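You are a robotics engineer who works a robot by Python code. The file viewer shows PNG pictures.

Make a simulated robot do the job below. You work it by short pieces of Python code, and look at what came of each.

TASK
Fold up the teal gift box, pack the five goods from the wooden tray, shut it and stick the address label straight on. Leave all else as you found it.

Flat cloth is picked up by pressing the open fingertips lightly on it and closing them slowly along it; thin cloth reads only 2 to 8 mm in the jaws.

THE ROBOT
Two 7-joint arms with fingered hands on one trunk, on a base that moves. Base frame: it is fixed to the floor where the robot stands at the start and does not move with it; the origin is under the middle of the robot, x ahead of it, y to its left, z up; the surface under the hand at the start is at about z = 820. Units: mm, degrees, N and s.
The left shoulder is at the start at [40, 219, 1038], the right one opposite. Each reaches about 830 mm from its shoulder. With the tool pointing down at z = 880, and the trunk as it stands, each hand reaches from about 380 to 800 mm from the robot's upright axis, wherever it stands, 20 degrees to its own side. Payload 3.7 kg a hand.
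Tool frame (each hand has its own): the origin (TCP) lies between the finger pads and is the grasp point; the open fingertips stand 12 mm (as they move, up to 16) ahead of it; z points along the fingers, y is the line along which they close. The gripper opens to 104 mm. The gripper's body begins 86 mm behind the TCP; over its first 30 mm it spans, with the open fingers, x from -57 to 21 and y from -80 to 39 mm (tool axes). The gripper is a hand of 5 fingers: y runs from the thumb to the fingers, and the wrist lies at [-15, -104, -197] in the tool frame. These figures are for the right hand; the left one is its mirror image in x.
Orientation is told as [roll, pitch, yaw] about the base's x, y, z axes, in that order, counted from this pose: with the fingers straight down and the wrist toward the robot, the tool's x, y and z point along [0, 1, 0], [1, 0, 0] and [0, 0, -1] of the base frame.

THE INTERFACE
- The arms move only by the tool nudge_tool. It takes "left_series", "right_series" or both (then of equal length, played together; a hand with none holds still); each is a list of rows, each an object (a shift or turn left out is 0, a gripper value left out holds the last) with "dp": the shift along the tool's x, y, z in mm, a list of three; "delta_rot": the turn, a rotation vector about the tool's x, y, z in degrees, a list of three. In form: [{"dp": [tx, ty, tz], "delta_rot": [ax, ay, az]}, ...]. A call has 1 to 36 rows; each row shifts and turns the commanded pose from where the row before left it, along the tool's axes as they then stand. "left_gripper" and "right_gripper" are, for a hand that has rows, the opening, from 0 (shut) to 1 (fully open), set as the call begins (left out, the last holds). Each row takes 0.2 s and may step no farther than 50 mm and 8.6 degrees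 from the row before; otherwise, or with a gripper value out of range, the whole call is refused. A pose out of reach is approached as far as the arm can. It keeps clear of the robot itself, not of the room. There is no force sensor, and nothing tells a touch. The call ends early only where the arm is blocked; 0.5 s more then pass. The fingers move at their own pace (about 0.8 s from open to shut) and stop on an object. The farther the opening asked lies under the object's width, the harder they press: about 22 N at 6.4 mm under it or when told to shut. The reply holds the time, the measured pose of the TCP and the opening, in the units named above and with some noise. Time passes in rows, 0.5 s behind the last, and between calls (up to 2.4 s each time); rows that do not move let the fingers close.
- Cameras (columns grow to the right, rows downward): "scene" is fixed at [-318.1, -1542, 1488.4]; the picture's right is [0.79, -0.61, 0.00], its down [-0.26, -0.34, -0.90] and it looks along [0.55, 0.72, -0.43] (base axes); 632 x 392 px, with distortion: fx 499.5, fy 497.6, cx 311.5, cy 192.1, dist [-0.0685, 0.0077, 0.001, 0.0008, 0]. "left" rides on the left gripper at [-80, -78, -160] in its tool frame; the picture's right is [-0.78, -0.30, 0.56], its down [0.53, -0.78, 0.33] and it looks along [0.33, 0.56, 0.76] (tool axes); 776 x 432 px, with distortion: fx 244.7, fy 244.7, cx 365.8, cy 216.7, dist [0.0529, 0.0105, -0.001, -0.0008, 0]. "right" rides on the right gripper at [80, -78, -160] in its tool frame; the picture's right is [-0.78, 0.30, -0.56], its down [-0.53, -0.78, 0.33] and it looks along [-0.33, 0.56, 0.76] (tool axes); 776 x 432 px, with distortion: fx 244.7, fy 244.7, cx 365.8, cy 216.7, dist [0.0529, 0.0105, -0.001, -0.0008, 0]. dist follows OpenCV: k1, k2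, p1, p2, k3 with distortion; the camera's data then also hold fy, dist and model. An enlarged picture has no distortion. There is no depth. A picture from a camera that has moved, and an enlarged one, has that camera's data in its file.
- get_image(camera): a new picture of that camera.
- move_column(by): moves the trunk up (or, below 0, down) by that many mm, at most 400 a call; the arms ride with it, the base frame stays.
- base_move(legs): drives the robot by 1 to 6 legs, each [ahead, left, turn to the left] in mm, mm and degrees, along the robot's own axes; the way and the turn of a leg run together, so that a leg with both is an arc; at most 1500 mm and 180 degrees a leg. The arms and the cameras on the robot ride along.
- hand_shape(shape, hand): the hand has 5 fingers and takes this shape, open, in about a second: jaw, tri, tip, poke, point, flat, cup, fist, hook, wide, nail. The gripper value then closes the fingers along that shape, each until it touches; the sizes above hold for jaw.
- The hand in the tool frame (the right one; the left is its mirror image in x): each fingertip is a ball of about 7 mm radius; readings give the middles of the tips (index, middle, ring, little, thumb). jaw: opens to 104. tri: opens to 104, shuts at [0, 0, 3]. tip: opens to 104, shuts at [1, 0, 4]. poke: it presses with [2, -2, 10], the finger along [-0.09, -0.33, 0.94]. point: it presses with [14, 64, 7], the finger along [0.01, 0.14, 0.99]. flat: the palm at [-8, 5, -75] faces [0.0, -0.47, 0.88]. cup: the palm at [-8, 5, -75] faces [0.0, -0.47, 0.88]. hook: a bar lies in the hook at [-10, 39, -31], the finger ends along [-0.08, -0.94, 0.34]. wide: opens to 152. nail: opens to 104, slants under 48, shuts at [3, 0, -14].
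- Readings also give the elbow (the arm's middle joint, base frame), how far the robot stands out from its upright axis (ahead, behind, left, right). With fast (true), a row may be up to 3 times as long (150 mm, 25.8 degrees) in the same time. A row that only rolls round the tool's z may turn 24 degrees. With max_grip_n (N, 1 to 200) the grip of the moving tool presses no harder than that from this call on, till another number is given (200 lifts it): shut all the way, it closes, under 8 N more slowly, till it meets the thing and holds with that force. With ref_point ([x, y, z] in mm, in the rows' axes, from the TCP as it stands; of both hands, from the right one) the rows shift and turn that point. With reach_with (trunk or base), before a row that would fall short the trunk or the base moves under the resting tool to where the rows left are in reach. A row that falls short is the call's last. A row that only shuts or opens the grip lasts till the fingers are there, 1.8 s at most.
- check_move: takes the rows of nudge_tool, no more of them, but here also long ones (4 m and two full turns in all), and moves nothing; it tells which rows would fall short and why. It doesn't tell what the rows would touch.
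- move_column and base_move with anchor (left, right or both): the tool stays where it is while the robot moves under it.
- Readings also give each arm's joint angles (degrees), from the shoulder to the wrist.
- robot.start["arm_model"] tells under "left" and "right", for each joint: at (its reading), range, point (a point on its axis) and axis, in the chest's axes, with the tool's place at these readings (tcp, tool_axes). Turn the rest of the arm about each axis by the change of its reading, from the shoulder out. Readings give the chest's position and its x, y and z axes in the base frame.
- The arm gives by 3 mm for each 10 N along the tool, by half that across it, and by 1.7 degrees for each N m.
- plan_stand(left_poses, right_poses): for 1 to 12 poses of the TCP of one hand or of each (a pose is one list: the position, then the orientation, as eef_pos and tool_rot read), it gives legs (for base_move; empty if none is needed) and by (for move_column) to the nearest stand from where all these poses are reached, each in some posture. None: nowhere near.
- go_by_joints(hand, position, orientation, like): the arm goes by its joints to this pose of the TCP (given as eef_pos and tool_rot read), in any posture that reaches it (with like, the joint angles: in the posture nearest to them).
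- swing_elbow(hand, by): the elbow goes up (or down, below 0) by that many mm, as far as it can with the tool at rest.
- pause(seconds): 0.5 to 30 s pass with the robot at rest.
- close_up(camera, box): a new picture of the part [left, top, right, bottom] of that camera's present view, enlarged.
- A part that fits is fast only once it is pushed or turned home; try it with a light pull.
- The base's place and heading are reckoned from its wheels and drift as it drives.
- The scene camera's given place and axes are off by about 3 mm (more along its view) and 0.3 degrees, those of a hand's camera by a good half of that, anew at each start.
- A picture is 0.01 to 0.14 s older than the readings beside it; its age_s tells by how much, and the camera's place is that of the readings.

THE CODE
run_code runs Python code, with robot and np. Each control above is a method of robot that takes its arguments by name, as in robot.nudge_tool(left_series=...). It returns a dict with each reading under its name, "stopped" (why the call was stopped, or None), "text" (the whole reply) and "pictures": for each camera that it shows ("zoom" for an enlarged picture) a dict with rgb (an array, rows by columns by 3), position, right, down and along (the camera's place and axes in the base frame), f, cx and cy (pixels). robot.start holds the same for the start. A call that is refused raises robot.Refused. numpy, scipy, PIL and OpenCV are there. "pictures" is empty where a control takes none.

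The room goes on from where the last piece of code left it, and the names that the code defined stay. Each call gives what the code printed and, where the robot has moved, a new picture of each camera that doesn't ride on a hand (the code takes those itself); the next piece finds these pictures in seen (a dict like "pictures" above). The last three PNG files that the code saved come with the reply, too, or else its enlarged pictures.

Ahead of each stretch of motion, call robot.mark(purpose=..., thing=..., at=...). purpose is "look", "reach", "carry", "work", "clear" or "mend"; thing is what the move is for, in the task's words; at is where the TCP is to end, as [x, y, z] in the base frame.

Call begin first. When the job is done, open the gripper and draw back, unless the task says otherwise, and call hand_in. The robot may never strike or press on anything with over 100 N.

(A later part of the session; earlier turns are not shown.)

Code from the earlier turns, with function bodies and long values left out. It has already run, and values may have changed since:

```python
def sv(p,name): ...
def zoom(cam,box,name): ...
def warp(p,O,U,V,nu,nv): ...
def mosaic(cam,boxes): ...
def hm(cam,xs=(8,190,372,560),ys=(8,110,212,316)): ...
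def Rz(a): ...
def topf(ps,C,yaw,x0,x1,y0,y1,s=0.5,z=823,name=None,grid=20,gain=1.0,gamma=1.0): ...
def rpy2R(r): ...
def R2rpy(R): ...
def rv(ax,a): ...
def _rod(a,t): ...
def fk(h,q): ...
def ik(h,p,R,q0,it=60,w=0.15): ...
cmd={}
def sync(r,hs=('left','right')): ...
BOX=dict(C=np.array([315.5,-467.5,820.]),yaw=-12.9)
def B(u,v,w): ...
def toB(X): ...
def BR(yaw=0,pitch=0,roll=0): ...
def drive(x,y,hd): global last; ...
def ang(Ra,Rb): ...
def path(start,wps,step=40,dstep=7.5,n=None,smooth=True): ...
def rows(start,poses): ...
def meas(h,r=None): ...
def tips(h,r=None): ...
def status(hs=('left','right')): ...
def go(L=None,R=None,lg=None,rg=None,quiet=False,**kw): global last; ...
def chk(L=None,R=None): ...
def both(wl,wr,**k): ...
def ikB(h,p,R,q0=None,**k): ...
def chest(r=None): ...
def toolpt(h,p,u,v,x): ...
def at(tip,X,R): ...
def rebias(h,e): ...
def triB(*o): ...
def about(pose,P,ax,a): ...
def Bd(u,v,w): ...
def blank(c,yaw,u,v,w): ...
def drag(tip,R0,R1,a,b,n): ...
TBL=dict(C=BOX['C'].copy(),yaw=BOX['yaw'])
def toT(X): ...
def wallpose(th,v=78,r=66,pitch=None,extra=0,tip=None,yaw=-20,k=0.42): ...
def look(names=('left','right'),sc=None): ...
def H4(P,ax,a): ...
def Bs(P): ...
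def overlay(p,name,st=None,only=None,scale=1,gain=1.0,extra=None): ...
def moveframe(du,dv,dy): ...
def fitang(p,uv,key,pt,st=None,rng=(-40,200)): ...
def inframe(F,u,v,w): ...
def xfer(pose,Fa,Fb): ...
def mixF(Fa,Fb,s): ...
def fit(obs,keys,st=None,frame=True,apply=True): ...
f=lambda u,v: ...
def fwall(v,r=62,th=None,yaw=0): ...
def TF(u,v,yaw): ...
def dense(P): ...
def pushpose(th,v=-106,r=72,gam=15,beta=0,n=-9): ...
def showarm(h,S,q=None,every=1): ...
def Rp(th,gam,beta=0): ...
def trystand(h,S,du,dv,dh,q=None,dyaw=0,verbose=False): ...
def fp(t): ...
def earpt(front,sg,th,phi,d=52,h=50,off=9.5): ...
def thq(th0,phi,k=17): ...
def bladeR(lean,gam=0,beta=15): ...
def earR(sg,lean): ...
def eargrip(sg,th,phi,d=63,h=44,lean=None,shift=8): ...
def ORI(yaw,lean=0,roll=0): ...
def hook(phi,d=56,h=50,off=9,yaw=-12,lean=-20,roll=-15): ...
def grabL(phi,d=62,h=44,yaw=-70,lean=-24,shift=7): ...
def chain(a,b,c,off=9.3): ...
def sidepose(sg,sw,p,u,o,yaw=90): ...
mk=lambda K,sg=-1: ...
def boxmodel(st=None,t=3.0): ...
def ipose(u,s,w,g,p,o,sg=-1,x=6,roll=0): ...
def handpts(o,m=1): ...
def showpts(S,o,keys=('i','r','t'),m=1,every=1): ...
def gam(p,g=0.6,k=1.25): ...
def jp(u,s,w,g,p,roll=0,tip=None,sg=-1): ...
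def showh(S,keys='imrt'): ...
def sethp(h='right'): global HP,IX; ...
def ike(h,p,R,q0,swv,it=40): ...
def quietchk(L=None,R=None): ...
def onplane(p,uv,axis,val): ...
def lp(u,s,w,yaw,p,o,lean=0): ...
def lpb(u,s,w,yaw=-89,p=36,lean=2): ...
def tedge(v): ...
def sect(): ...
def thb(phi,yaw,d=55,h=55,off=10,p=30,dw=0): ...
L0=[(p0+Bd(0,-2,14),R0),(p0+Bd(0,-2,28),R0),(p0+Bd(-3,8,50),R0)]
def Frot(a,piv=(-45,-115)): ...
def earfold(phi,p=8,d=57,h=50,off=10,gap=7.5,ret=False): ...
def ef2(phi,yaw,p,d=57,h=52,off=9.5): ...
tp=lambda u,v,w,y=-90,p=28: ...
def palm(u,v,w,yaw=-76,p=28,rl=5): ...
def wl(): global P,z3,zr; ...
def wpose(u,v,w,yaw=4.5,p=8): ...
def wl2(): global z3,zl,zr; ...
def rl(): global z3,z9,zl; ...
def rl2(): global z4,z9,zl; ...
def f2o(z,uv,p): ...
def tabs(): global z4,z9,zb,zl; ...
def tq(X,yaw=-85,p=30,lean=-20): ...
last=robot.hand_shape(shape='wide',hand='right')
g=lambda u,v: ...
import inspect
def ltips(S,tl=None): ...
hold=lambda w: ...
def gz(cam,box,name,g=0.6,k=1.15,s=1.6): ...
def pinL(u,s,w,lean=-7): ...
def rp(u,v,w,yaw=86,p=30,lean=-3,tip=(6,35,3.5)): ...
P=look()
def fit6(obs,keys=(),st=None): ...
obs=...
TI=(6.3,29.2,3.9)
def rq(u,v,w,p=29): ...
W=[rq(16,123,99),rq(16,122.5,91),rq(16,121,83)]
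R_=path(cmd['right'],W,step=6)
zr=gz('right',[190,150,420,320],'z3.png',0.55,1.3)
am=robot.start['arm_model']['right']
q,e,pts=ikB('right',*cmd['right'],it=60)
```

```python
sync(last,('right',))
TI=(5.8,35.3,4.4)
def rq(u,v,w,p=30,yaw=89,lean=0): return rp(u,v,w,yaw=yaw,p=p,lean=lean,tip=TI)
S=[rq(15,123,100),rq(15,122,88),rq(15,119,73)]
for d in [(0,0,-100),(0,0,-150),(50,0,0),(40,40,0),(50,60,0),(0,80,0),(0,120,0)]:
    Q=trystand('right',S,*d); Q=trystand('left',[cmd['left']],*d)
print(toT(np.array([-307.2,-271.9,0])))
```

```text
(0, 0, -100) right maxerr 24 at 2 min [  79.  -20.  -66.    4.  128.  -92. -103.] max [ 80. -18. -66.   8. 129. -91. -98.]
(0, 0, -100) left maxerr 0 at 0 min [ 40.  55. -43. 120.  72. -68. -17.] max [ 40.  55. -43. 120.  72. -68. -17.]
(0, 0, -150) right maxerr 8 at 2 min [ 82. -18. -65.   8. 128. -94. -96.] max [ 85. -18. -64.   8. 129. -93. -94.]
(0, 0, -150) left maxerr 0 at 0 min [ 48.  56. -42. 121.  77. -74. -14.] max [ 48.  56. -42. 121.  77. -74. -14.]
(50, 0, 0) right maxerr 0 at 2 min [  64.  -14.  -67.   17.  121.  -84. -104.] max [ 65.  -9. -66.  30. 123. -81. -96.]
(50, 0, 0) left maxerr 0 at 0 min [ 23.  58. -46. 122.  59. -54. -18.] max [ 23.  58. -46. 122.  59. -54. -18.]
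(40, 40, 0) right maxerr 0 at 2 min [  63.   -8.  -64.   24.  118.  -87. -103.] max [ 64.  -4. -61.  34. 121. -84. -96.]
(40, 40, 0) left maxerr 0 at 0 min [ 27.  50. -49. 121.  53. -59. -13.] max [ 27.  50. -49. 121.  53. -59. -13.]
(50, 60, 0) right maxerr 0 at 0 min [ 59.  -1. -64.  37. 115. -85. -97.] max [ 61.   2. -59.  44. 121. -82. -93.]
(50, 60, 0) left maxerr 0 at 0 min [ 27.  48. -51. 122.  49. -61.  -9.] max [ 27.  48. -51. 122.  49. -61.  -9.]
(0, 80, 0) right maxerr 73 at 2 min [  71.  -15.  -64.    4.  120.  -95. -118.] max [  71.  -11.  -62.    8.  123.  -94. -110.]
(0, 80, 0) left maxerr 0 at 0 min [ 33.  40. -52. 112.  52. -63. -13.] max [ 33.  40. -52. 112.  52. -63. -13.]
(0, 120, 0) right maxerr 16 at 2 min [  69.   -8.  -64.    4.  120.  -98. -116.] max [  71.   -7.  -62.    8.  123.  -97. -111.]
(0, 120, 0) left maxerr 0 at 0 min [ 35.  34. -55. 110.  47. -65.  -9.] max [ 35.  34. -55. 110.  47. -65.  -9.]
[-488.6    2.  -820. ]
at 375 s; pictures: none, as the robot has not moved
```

```python
print(type(L0), (L0.keys() if isinstance(L0,dict) else len(L0)))
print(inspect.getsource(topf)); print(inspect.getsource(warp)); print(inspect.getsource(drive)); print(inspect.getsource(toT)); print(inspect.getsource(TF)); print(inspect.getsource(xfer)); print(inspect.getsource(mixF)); print(TBL)
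p0=robot.start['pictures']; print({k:(v['position'],v['rgb'].shape) for k,v in p0.items()})
```

```text
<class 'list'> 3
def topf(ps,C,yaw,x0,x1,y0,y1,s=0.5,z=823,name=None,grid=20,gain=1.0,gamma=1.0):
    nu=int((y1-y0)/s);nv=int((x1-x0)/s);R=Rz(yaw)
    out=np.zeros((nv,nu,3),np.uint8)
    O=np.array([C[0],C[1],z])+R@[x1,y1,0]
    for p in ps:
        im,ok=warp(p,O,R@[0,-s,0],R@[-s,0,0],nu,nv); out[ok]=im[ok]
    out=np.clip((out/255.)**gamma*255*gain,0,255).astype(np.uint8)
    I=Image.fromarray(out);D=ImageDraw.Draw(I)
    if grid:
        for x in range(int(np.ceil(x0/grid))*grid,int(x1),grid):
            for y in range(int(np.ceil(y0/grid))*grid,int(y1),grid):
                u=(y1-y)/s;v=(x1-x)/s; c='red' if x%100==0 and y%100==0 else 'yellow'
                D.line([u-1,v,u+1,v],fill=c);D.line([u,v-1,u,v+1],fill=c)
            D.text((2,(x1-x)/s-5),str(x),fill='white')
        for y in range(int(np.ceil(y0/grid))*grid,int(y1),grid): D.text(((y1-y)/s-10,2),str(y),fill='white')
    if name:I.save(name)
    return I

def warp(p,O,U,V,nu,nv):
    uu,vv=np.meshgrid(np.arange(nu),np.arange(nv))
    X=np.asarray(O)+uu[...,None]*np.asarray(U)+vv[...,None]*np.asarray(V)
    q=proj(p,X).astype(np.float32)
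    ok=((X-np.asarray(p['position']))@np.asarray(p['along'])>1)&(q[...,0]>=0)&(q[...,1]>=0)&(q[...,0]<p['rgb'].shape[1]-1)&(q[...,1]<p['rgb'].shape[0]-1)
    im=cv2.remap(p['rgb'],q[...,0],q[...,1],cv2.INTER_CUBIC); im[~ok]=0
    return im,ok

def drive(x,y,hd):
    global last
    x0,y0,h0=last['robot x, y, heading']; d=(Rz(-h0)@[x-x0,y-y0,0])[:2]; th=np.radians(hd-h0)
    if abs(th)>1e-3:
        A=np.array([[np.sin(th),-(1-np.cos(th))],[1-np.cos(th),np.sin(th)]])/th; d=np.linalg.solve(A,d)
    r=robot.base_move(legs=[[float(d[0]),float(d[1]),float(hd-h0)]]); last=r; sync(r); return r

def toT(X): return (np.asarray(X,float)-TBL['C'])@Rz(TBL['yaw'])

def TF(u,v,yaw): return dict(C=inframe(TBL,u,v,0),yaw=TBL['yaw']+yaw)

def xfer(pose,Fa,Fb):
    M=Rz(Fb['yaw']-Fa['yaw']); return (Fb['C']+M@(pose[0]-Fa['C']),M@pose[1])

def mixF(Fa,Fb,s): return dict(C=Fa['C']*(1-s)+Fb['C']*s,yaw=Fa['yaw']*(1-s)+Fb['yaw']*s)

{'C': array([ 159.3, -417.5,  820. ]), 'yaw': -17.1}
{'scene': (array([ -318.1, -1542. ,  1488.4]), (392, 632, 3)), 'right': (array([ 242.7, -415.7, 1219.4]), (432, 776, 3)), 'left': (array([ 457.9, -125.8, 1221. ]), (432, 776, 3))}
at 375 s; pictures: none, as the robot has not moved
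```

```python
I=topf([p0['left']]+list(L0),TBL['C'],TBL['yaw'],-80,520,180,820,s=0.5,z=845,name='top.png',grid=50,gain=1.1,gamma=0.8)
for p in L0: print(p['position'],p['f'],p['rgb'].shape)
sv(L0[0],'z1.png')
```

```text
Traceback (most recent call last):
  File "code279", line 1, in <module>
    I=topf([p0['left']]+list(L0),TBL['C'],TBL['yaw'],-80,520,180,820,s=0.5,z=845,name='top.png',grid=50,gain=1.1,gamma=0.8)
  File "code8", line 9, in topf
    im,ok=warp(p,O,R@[0,-s,0],R@[-s,0,0],nu,nv); out[ok]=im[ok]
          ~~~~^^^^^^^^^^^^^^^^^^^^^^^^^^^^^^^^^
  File "code3", line 30, in warp
    q=proj(p,X).astype(np.float32)
      ~~~~^^^^^
  File "code3", line 5, in proj
    X=np.asarray(X,float); d=X-np.asarray(p['position'])
                                          ~^^^^^^^^^^^^
TypeError: tuple indices must be integers or slices, not str
at 375 s; pictures: none, as the robot has not moved
```

```python
def flat(x):
    if isinstance(x,dict): return [x] if 'rgb' in x else sum([flat(v) for v in x.values()],[])
    if isinstance(x,(list,tuple)): return sum([flat(v) for v in x],[])
    return []
LL=flat(L0); print(len(LL),[ (round(p['f']),p['position'].round().tolist()) for p in LL][:20])
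I=topf([p0['left']]+LL,TBL['C'],TBL['yaw'],-80,520,180,820,s=0.5,z=845,name='top.png',grid=50,gain=1.1,gamma=0.8)
sv(p0['left'],'z1.png')
```

```text
0 []
at 375 s; pictures: top.png, z1.png
```

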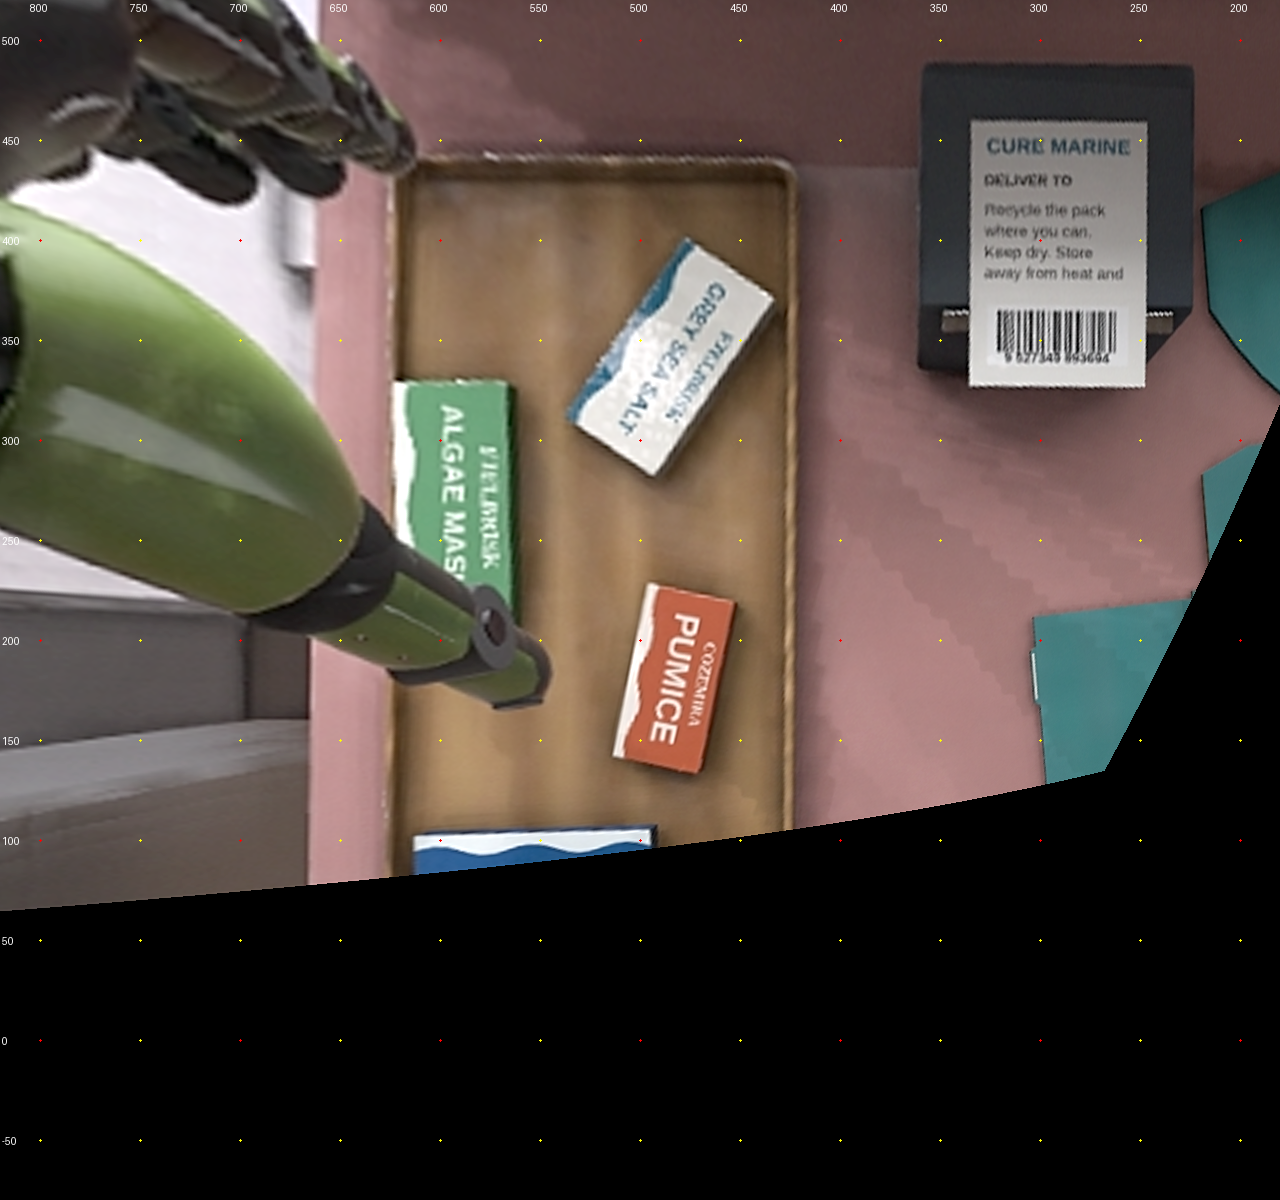

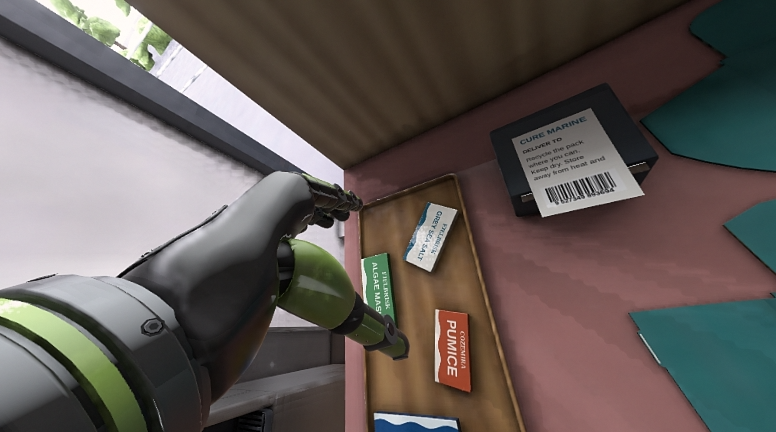

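```python
def Tp(u,v,w,yaw,p=0): return (inframe(TBL,u,v,w),Rz(TBL['yaw'])@rpy2R([0,-p,yaw]))
picks=[Tp(342,485,20,55),Tp(265,593,20,90),Tp(181,482,20,80),Tp(70,553,20,0),Tp(10,540,20,0)]
print('box now',toT(BOX['C']),BOX['yaw']-TBL['yaw'])
for d in [(120,140,0),(140,170,0),(150,200,0),(140,170,-60)]:
    Q=trystand('right',S,*d); Q=trystand('left',[cmd['left']],*d)
    for pk in picks: trystand('left',[pk]*3,*d)
    print()
```

```text
box now [52.1 71.2  0. ] 30.674671367287676
(120, 140, 0) right maxerr 0 at 2 min [ 47.  21. -67.  74. 115. -81. -86.] max [ 54.  25. -57.  78. 124. -75. -84.]
(120, 140, 0) left maxerr 0 at 0 min [ 24.  36. -59. 131.  30. -72.   5.] max [ 24.  36. -59. 131.  30. -72.   5.]
(120, 140, 0) left maxerr 3 at 0 min [ 71.   7. -32.   8.  -2. -57.  67.] max [ 71.   7. -31.   8.  -1. -57.  67.]
(120, 140, 0) left maxerr 0 at 2 min [ 63.  17. -21.  22. -12. -81.  88.] max [ 63.  17. -20.  22. -11. -80.  88.]
(120, 140, 0) left maxerr 0 at 2 min [ 33.  -6.  10.  79. -47. -96.  61.] max [ 33.  -4.  13.  79. -44. -94.  63.]
(120, 140, 0) left maxerr 0 at 1 min [  1.  77. -25. 108.  46. -41.  39.] max [  1.  77. -24. 108.  46. -41.  39.]
(120, 140, 0) left maxerr 0 at 2 min [-15.  93. -28. 120.  26. -31.  71.] max [-11.  94. -26. 120.  26. -31.  72.]

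(140, 170, 0) right maxerr 0 at 1 min [ 44.  27. -66.  81. 116. -80. -86.] max [ 52.  31. -56.  85. 125. -74. -84.]
(140, 170, 0) left maxerr 0 at 0 min [ 23.  30. -63. 132.  23. -76.   9.] max [ 23.  30. -63. 132.  23. -76.   9.]
(140, 170, 0) left maxerr 0 at 2 min [ 59.  11. -31.  35.  -3. -73.  69.] max [ 59.  12. -30.  35.  -2. -73.  69.]
(140, 170, 0) left maxerr 0 at 1 min [ 52.  13. -16.  43. -25. -92.  83.] max [ 53.  17.  -5.  43. -14. -91.  87.]
(140, 170, 0) left maxerr 0 at 0 min [ 29.  -9.   9.  85. -48. -97.  62.] max [ 29.  -8.  10.  85. -48. -97.  63.]
(140, 170, 0) left maxerr 0 at 1 min [ -4.  77. -23. 116.  39. -44.  48.] max [ -3.  78. -22. 116.  39. -44.  48.]
(140, 170, 0) left maxerr 0 at 1 min [-20.  93. -27. 126.  18. -37.  78.] max [-15.  94. -22. 126.  18. -37.  80.]

(150, 200, 0) right maxerr 0 at 0 min [ 42.  32. -65.  84. 118. -82. -87.] max [ 50.  36. -55.  88. 126. -75. -85.]
(150, 200, 0) left maxerr 0 at 0 min [ 24.  24. -67. 130.  20. -79.  11.] max [ 24.  24. -67. 130.  20. -79.  11.]
(150, 200, 0) left maxerr 0 at 1 min [ 56.  10. -32.  42.  -5. -78.  71.] max [ 56.  10. -30.  42.  -4. -78.  72.]
(150, 200, 0) left maxerr 0 at 1 min [ 48.   2.  -9.  51. -46. -96.  76.] max [ 49.  12.  14.  51. -22. -90.  85.]
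(150, 200, 0) left maxerr 0 at 2 min [  27.  -11.    6.   87.  -50. -100.   65.] max [  27.  -10.    6.   87.  -50. -100.   65.]
(150, 200, 0) left maxerr 0 at 1 min [ -4.  74. -23. 120.  34. -50.  51.] max [ -3.  74. -22. 120.  34. -50.  51.]
(150, 200, 0) left maxerr 0 at 2 min [-22.  87. -24. 131.  18. -45.  74.] max [-17.  87. -18. 131.  18. -45.  75.]

(140, 170, -60) right maxerr 0 at 0 min [ 47.  29. -63.  88. 118. -81. -77.] max [ 56.  33. -54.  91. 126. -75. -76.]
(140, 170, -60) left maxerr 0 at 0 min [ 36.  30. -66. 138.  32. -84.  18.] max [ 36.  30. -66. 138.  32. -84.  18.]
(140, 170, -60) left maxerr 0 at 1 min [ 61.  15. -34.  45.   1. -83.  67.] max [ 61.  15. -33.  45.   2. -83.  67.]
(140, 170, -60) left maxerr 0 at 0 min [  54.    1.  -12.   51.  -55. -100.   67.] max [ 56.  17.  24.  51. -18. -90.  81.]
(140, 170, -60) left maxerr 0 at 2 min [  35.  -12.   13.   90.  -55. -102.   54.] max [  35.  -12.   13.   90.  -55. -102.   54.]
(140, 170, -60) left maxerr 0 at 2 min [  0.  88. -23. 121.  47. -45.  51.] max [  1.  88. -23. 121.  47. -44.  51.]
(140, 170, -60) left maxerr 0 at 2 min [ -2. 104. -36. 133.  27. -35.  79.] max [ -0. 104. -35. 133.  28. -35.  80.]
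at 375 s; pictures: none, as the robot has not moved
```

```python
X=inframe(TBL,-340,180,0); x0,y0,h0=last['robot x, y, heading']; d=(Rz(-h0)@[X[0]-x0,X[1]-y0,0])[:2]; print(d)
robot.mark(purpose='reach',thing='top of the left side wall of the gift box',at=list(map(float,meas('right')[0])))
r=robot.base_move(legs=[[float(d[0]),float(d[1]),0.0]],anchor='both'); last=r; print(r['stopped']); print(r['text']); sync(r); status()
P=look(); overlay(P['left'],'left.png',scale=1.6,gain=1.5,only=['SL','F','Bk']); overlay(P['right'],'right.png',scale=1.6,gain=1.5,only=['SL','S1L','S2L','F'])
```

```text
[145.8 180.3]
None
t: 380.5
left_eef_pos: [156.3, -235.8, 844.2]
left_tool_rot: [6.8, 0.2, -83.0]
left_width: 17.4
left_shape: jaw
left_fingertips: [[-6.3, 25.6, 3.2], [10.9, 24.0, 2.8], [26.7, 21.8, -0.3], [42.2, 22.5, -12.2], [-2.8, 5.5, -1.5]]
left_joint angles: [19.8, 27.7, -61.5, 133.1, 21.3, -78.5, 7.4]
left_elbow: [143.1, 140.1, 940.5]
right_eef_pos: [223.4, -272.1, 910.9]
right_tool_rot: [-1.7, -29.6, 95.6]
right_width: 57.2
right_shape: wide
right_fingertips: [[5.8, 35.3, 4.4], [-11.2, 35.5, 4.4], [-26.9, 35.6, -0.8], [-41.9, 37.1, -13.1], [0.5, -36.5, 3.3]]
right_joint angles: [63.3, 41.1, -86.2, 96.9, 137.2, -53.7, -88.5]
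right_elbow: [15.2, -626.0, 1094.6]
trunk travel left (down, up): [-446.0, 26.0]
robot x, y, heading: [-109.3, -149.4, -18.3]
stands out: [491.0, 310.0, 423.0, 480.0]
chest position: [-106.3, -148.7, 1208.9]
chest axes: [[0.9497, -0.3132, -0.0016], [0.3132, 0.9497, 0.0], [0.0016, -0.0005, 1.0]]
left B [-41.4 142.7  24.2] err [0. 0. 0.] rpy [  6.8   0.2 -96.6] aerr 0.0 w 17.4 q [ 20.  28. -62. 133.  21. -78.   7.]
   index [-50.1 118.   20.2] mid [-33.  117.6  22.6] thumb [-44.9 137.6  25.3] | tool [-6.3, 25.6, 3.2] [-2.8, 5.5, -1.5]
right B [15.3 91.7 90.9] err [0. 0. 0.] rpy [ -1.7 -29.6  82. ] aerr 0.0 w 57.2 q [ 63.  41. -86.  97. 137. -54. -88.]
   index [ 14.3 125.1 104.4] mid [ 31.1 122.7 104.9] thumb [10.8 61.9 70. ] | tool [5.8, 35.3, 4.4] [0.5, -36.5, 3.3]
at 381 s; pictures: scene, left.png, right.png
```

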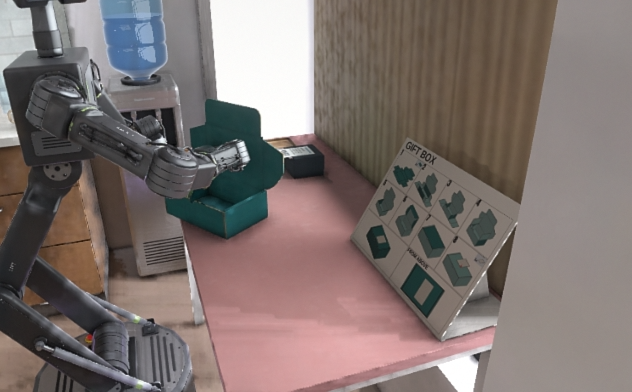

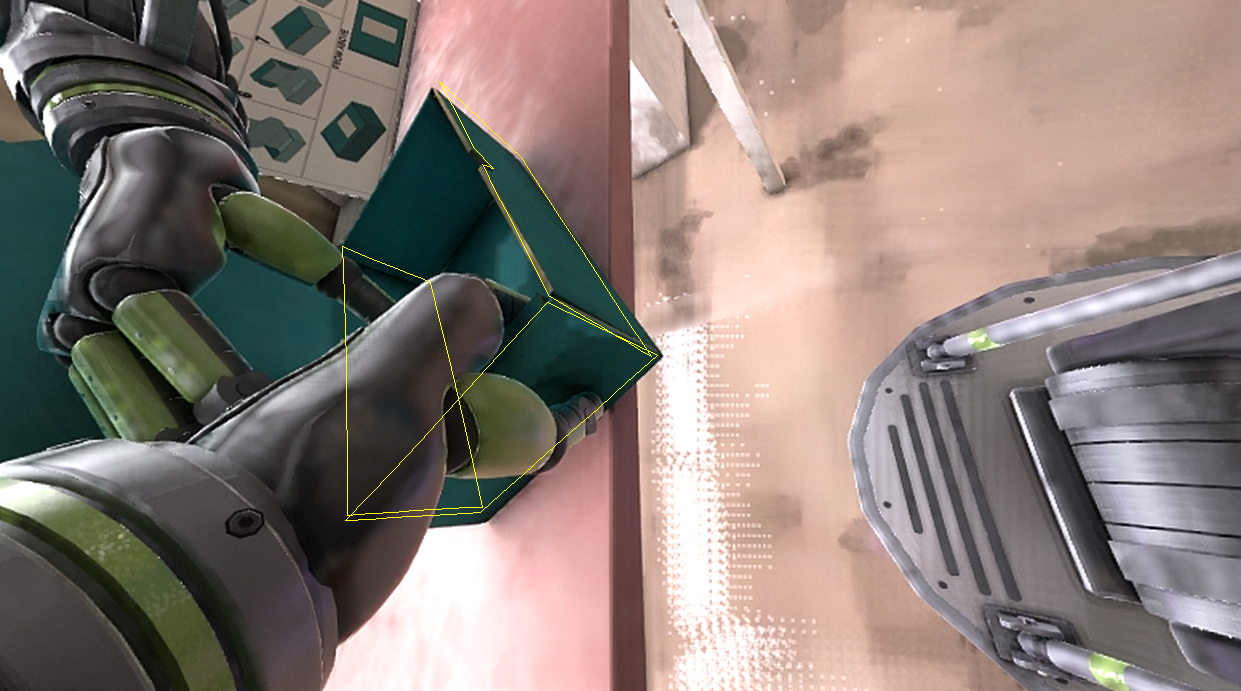

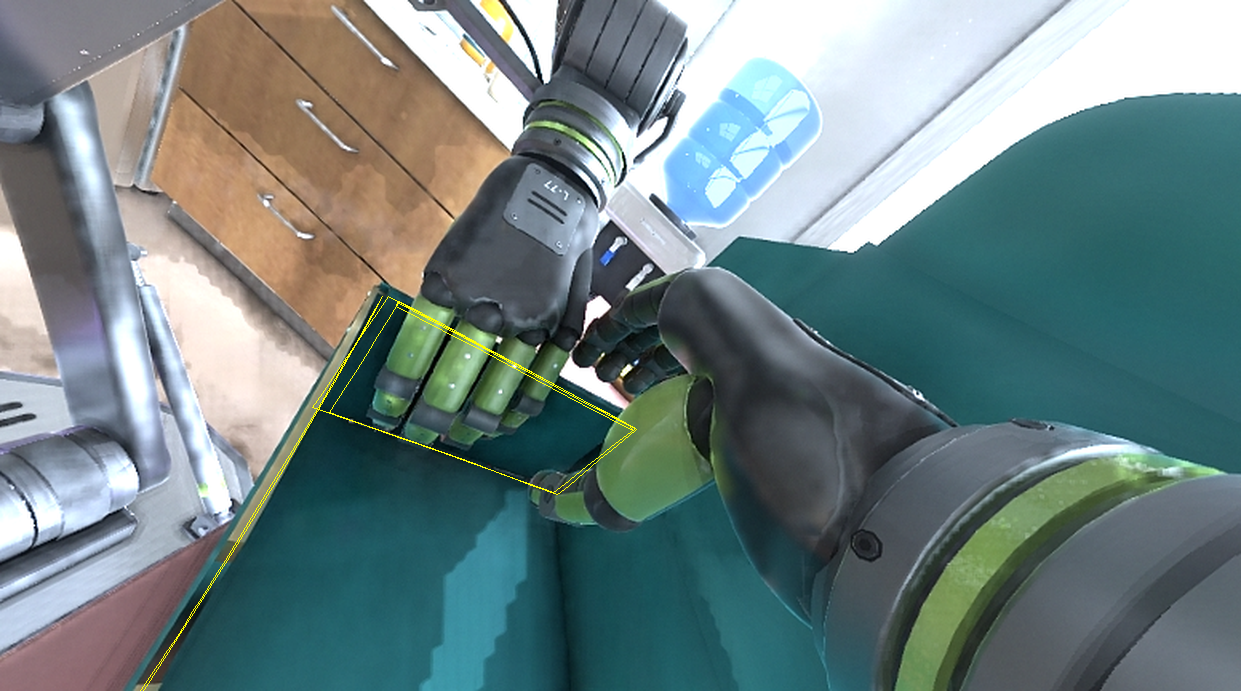

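```python
pl=P['left']; k=1.6
obs=[(pl,(433/k,90/k),'F',1),(pl,(545/k,291/k),'F',5),(pl,(661/k,355/k),'SL',0),(pl,(480/k,168/k),'F',4),(pl,(342/k,250/k),'Bk',1),(pl,(484/k,522/k),'SL',3)]
x6=fit6(obs,['F'])
zr=gz('right',[190,150,420,320],'z3.png',0.55,1.3)
zl=gz('left',[318,170,370,200],'z1.png',0.55,1.25,1.3)
zs=zoom('scene',[150,150,300,250],'z2.png')
```

```text
6dof [-1.4  5.5  1.8  0.7  0.1  1.4 89.3] res [ 2.  -0.7 -0.1  1.6  1.3 -1.  -1.4 -0.2 -0.9  1.8 -0.9 -1.3]
at 381 s; pictures: z3.png, z1.png, z2.png
```

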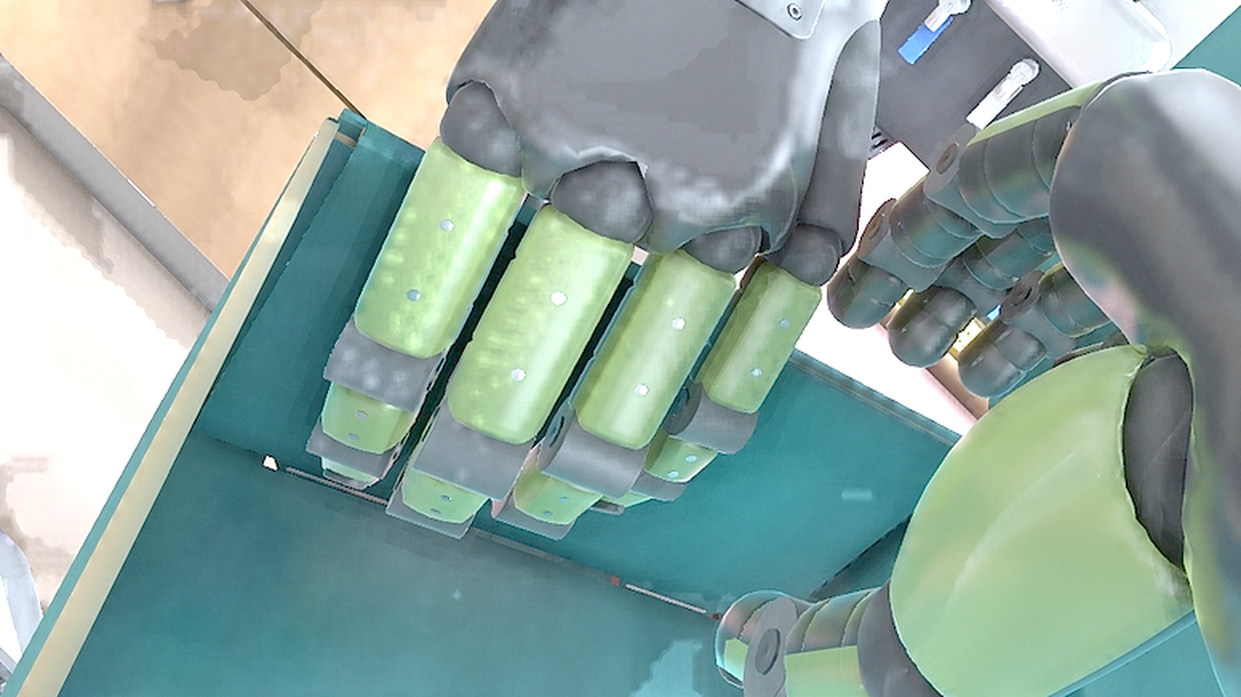

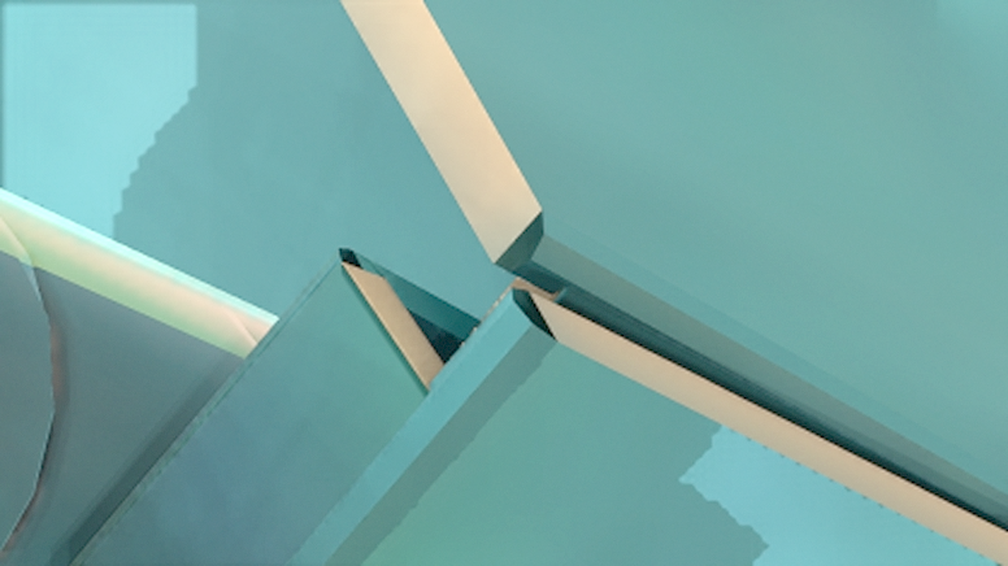

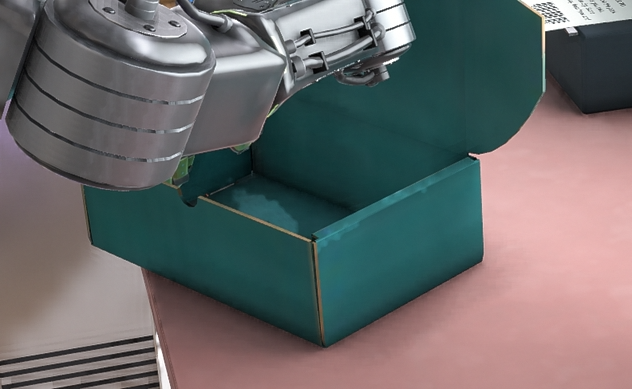

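```python
rb=np.array([onplane(zr,(a/1.6,b/1.6),2,4.5) for a,b in [(287,468),(387,503),(627,586),(705,611)]]); print(rb.round(1))
sl=np.polyfit(rb[:,0],rb[:,1],1); print(sl,np.degrees(sl[0]))
# frame: ribs are at v=117.3, centred on u=0
dy=np.degrees(sl[0]); uc=(rb[0,0]+rb[3,0])/2
Cn=np.array([uc,np.polyval(sl,uc),0])-Rz(dy)@[0,117.3,0]; print(Cn,dy)
moveframe(Cn[0],Cn[1],dy); status()
for w_ in (84,86,88): print(w_,[onplane(zr,(a/1.6,b/1.6),2,w_).round(1) for a,b in [(792,357),(950,447),(797,350),(961,436),(358,138),(366,120)]])
print(tips('right'))
```

```text
[[-58.5 121.7   4.5]
 [-36.9 122.2   4.5]
 [ 25.1 124.1   4.5]
 [ 49.  125.4   4.5]]
[  0.  123.5] 1.921732650152551
[-0.8  6.1  0. ] 1.921732650152551
left B [-36.  137.9  24.2] err [0. 0. 0.] rpy [  6.8   0.2 -98.5] aerr 0.0 w 17.4 q [ 20.  28. -62. 133.  21. -78.   7.]
   index [-45.6 113.4  20.2] mid [-28.5 112.5  22.6] thumb [-39.7 132.8  25.3] | tool [-6.3, 25.6, 3.2] [-2.8, 5.5, -1.5]
right B [19.  84.9 90.9] err [0. 0. 0.] rpy [ -1.7 -29.6  80.1] aerr 0.0 w 57.2 q [ 63.  41. -86.  97. 137. -54. -88.]
   index [ 19.1 118.4 104.4] mid [ 35.8 115.4 104.9] thumb [13.4 55.4 70. ] | tool [5.8, 35.3, 4.4] [0.5, -36.5, 3.3]
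84 [array([ 20.2, 122.7,  84. ]), array([ 69.4, 119.8,  84. ]), array([ 22.1, 126.2,  84. ]), array([ 75.5, 126.6,  84. ]), array([-76.5, 120.5,  84. ]), array([-76.5, 126.8,  84. ])]
86 [array([ 18.2, 119.6,  86. ]), array([ 66.4, 116.7,  86. ]), array([ 20.1, 123.1,  86. ]), array([ 72.5, 123.4,  86. ]), array([-76.7, 117.4,  86. ]), array([-76.8, 123.6,  86. ])]
88 [array([ 16.1, 116.5,  88. ]), array([ 63.5, 113.6,  88. ]), array([ 18. , 119.9,  88. ]), array([ 69.4, 120.2,  88. ]), array([-77. , 114.3,  88. ]), array([-77. , 120.4,  88. ])]
[[ 19.1 118.4 104.4]
 [ 35.8 115.4 104.9]
 [ 50.7 110.  109.9]
 [ 64.2 102.6 121.7]
 [ 13.4  55.4  70. ]]
at 381 s; pictures: none, as the robot has not moved
```

```python
def go2(L=None,R=None,**kw):
    r=go(L,R,**kw)
    for ln in r['text'].split('\n'):
        if 'out of reach' in ln or 'short' in ln or 'blocked' in ln: print('!!',ln)
    return r
def rq(u,v,w,p=30,yaw=81,lean=0): return rp(u,v,w,yaw=yaw,p=p,lean=lean,tip=TI)
W=[rq(19.5,122,97),rq(19.5,121.5,90),rq(19.5,119.5,79)]
R_=path(cmd['right'],W,step=6)
robot.mark(purpose='work',thing='top of the left side wall of the gift box',at=list(map(float,W[-1][0])))
go2(None,R_); status(('left',)); print(tips('right'))
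zr=gz('right',[190,150,420,320],'z3.png',0.55,1.3)
zl=gz('left',[318,170,370,200],'z1.png',0.55,1.25,1.3)
```

```text
right B [19.6 87.  74. ] err [-0.5  0.7  8.8] rpy [ -0.8 -31.   81.6] aerr 1.2 w 61.0 q [ 61.  38. -85.  92. 138. -58. -92.]
   index [ 19.1 122.4  90.5] mid [ 35.6 120.6  92.3] thumb [15.1 57.  52.9] | tool [5.7, 38.5, 3.8] [0.1, -36.9, 2.5]
left B [-36.3 137.4  24.6] err [-0.3 -0.4  0.4] rpy [  6.8   0.1 -98.4] aerr 0.1 w 17.3 q [ 20.  28. -61. 133.  22. -78.   7.]
   index [-46.1 113.1  19.7] mid [-28.8 112.1  23.1] thumb [-40.  132.4  25.7] | tool [-6.7, 25.5, 4.1] [-2.8, 5.5, -1.5]
[[ 19.1 122.4  90.5]
 [ 35.6 120.6  92.3]
 [ 50.5 112.6  93.3]
 [ 64.4 105.4 104.8]
 [ 15.1  57.   52.9]]
at 382 s; pictures: scene, z3.png, z1.png
```

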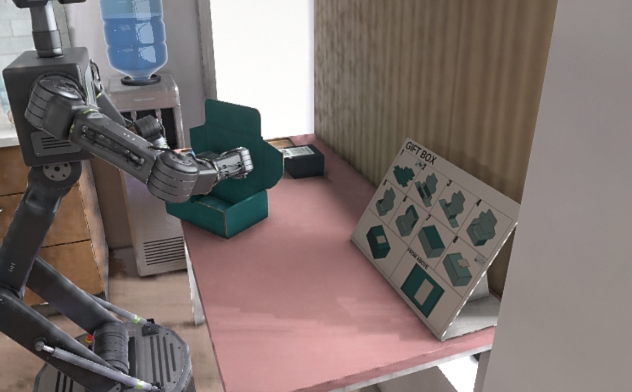

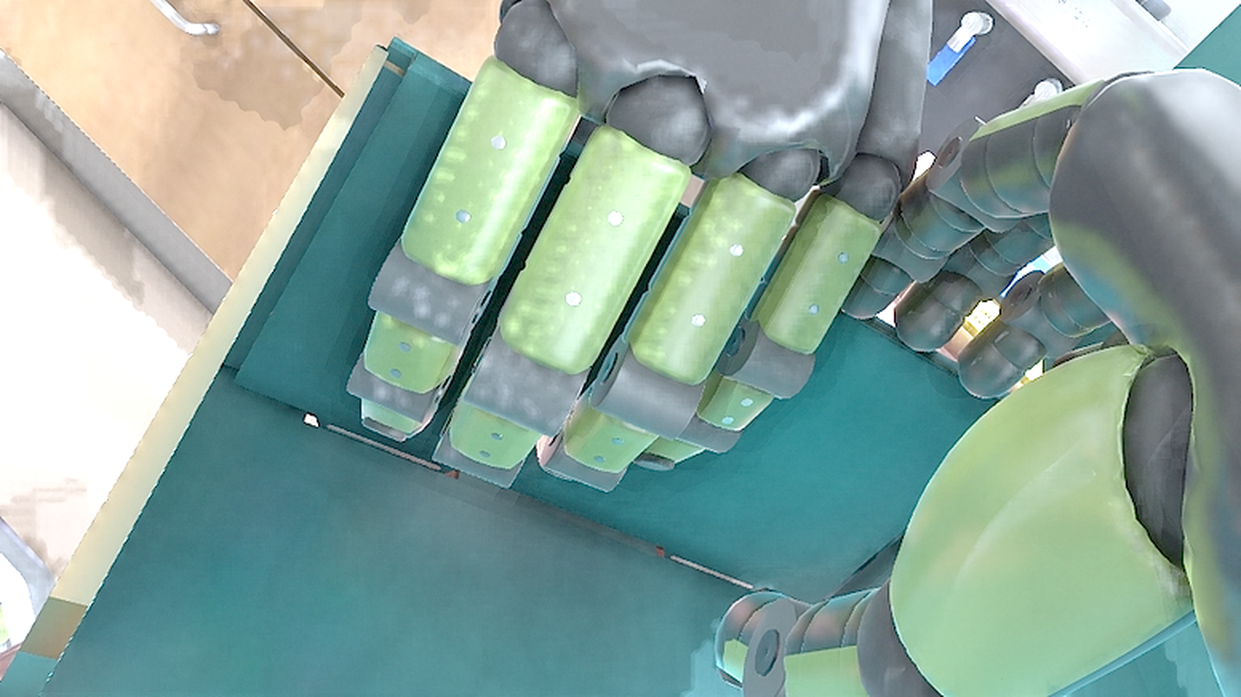

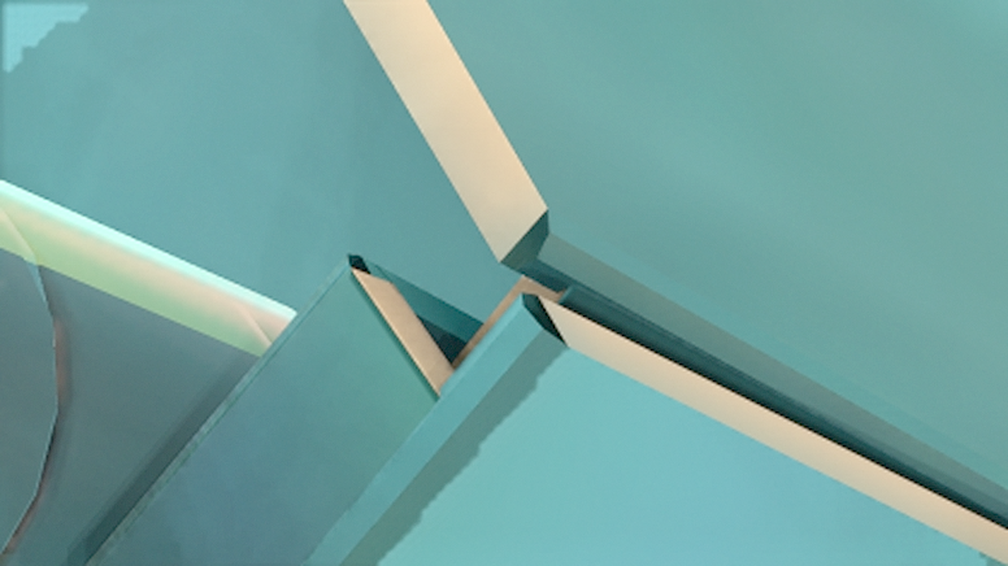

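```python
R_=path(cmd['right'],[rq(19.5,117,69)],step=4)
go2(None,R_); status(('left',)); print(tips('right'))
zr=gz('right',[225,205,385,300],'z3.png',0.55,1.3)
zl=gz('left',[318,170,370,200],'z1.png',0.55,1.25,1.3)
```

```text
right B [21.3 85.7 72.5] err [ 1.2  1.9 17.3] rpy [ -1.5 -32.4  82.1] aerr 2.7 w 61.5 q [ 59.  38. -84.  90. 139. -59. -94.]
   index [ 20.5 120.7  89.8] mid [ 37.  119.9  91. ] thumb [17.1 56.1 50.6] | tool [5.7, 38.5, 3.8] [0.1, -36.9, 2.5]
left B [-36.4 137.5  24.6] err [-0.4 -0.3  0.4] rpy [  7.    0.2 -98.3] aerr 0.3 w 17.3 q [ 20.  28. -61. 133.  21. -78.   7.]
   index [-46.1 113.2  19.6] mid [-28.8 112.2  23.1] thumb [-38.9 131.6  25.7] | tool [-6.7, 25.5, 4.1] [-1.5, 6.2, -1.3]
[[ 20.5 120.7  89.8]
 [ 37.  119.9  91. ]
 [ 51.9 110.9  92.8]
 [ 65.7 103.4 104.4]
 [ 17.1  56.1  50.6]]
at 383 s; pictures: scene, z3.png, z1.png
```

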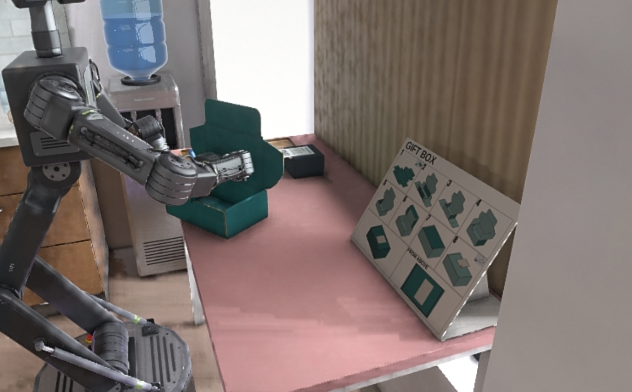

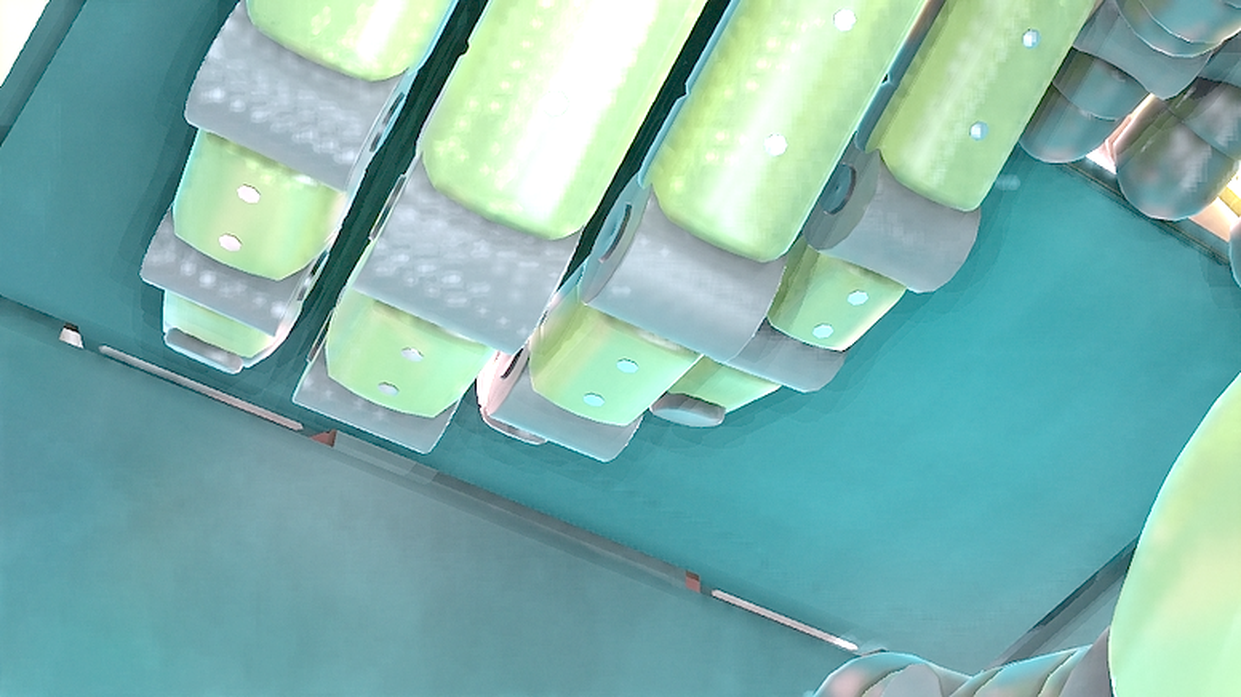

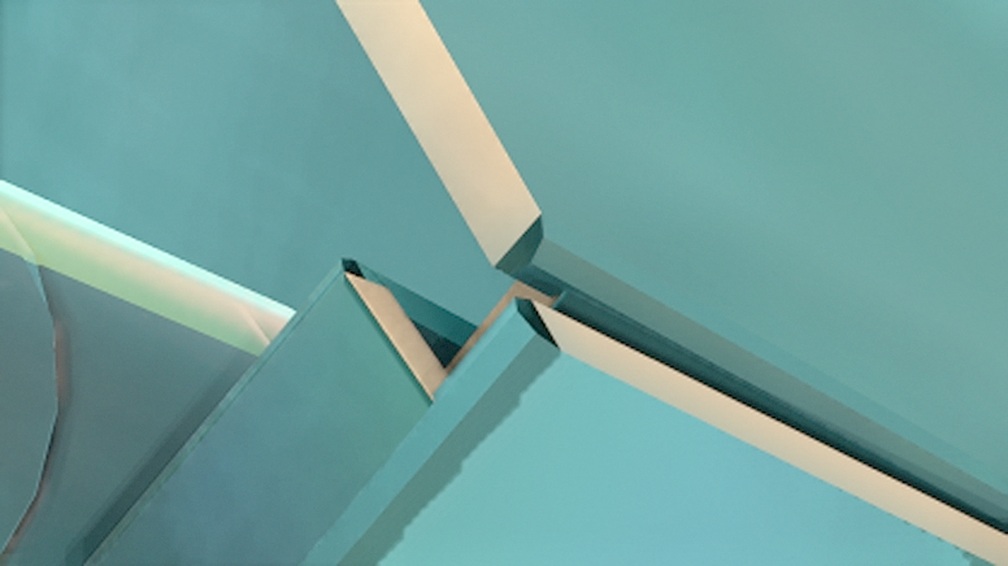

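```python
pr=robot.get_image(camera='right')['pictures']['right']
for nm,uv in (('z1.png',(80,338)),('z2.png',(315,432)),('z3.png',(700,587))):
    c=f2o(zr,(uv[0]/1.6,uv[1]/1.6),pr); gz('right',[int(c[0])-12,int(c[1])-7,int(c[0])+12,int(c[1])+7],nm,0.5,1.3,1.2)
```

```text
at 383 s; pictures: z1.png, z2.png, z3.png
```

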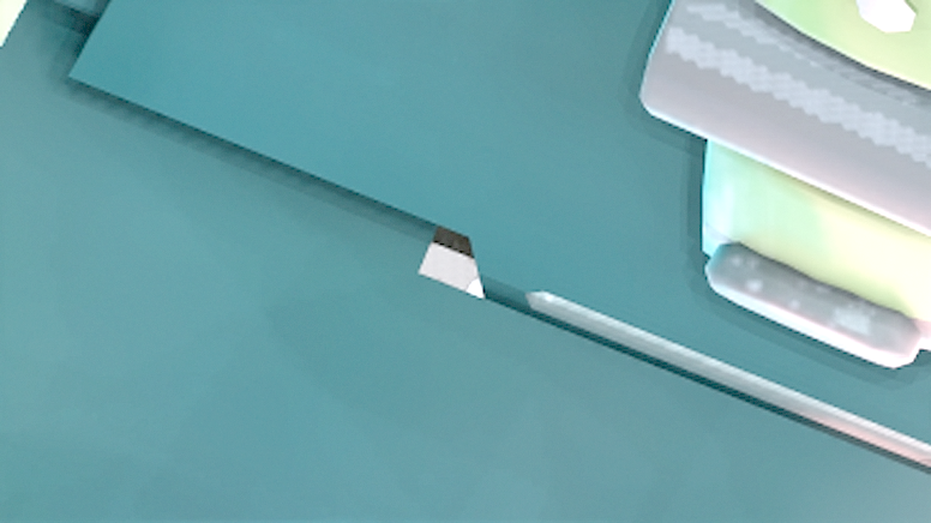

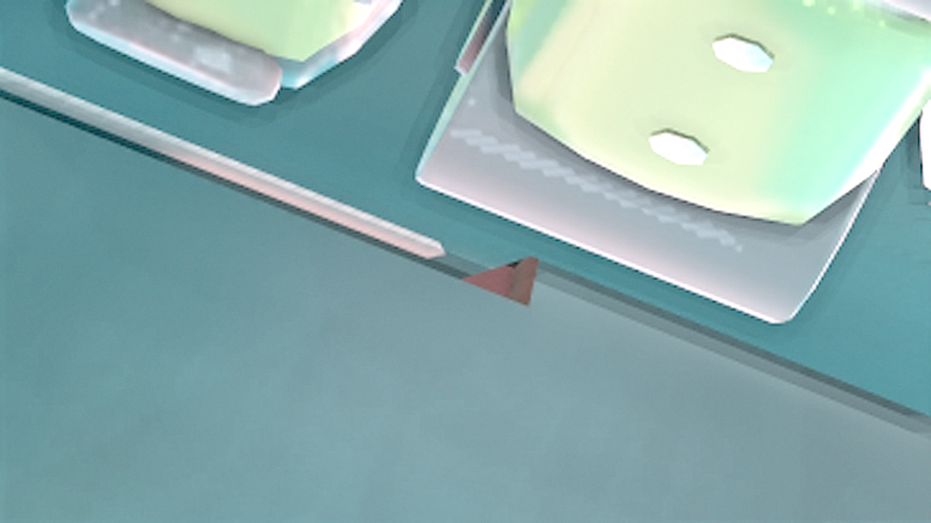

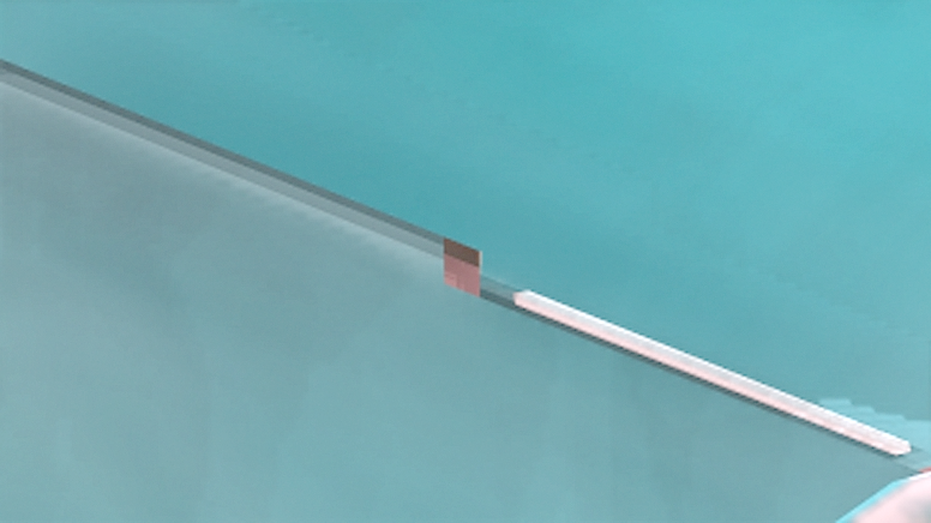

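```python
S0=cmd['left']; S1=about((S0[0]-np.array([0,0,4.]),S0[1]),B(-38,122,24),Bd(1,0,0),3.5)
go2(path(S0,[S1],step=2,dstep=1.5)+[S1],None,lg=0.02,max_grip_n=13); status(('right',)); print(tips('right'))
zr=gz('right',[225,205,385,300],'z3.png',0.55,1.3)
zl=gz('left',[318,170,370,200],'z1.png',0.55,1.25,1.3)
```

```text
left B [-37.8 135.7  25.8] err [-1.9 -2.4  4.6] rpy [  6.7   3.1 -98.3] aerr 0.7 w 17.3 q [ 22.  26. -62. 132.  23. -83.   8.]
   index [-46.  111.5  20.1] mid [-30.2 110.4  23. ] thumb [-38.7 130.6  24.8] | tool [-5.1, 25.4, 3.8] [-0.2, 5.2, 0.7]
right B [21.  87.8 74.4] err [ 0.9  4.1 19.2] rpy [ -1.6 -32.7  82.3] aerr 3.1 w 58.2 q [ 59.  38. -84.  90. 140. -59. -94.]
   index [ 18.7 119.9  89.4] mid [ 35.7 119.3  91.6] thumb [17.  58.4 52.4] | tool [6.7, 34.6, 4.2] [0.1, -36.9, 2.5]
[[ 18.7 119.9  89.4]
 [ 35.7 119.3  91.6]
 [ 51.6 113.1  94.9]
 [ 65.3 105.5 106.4]
 [ 17.   58.4  52.4]]
at 384 s; pictures: scene, z3.png, z1.png
```

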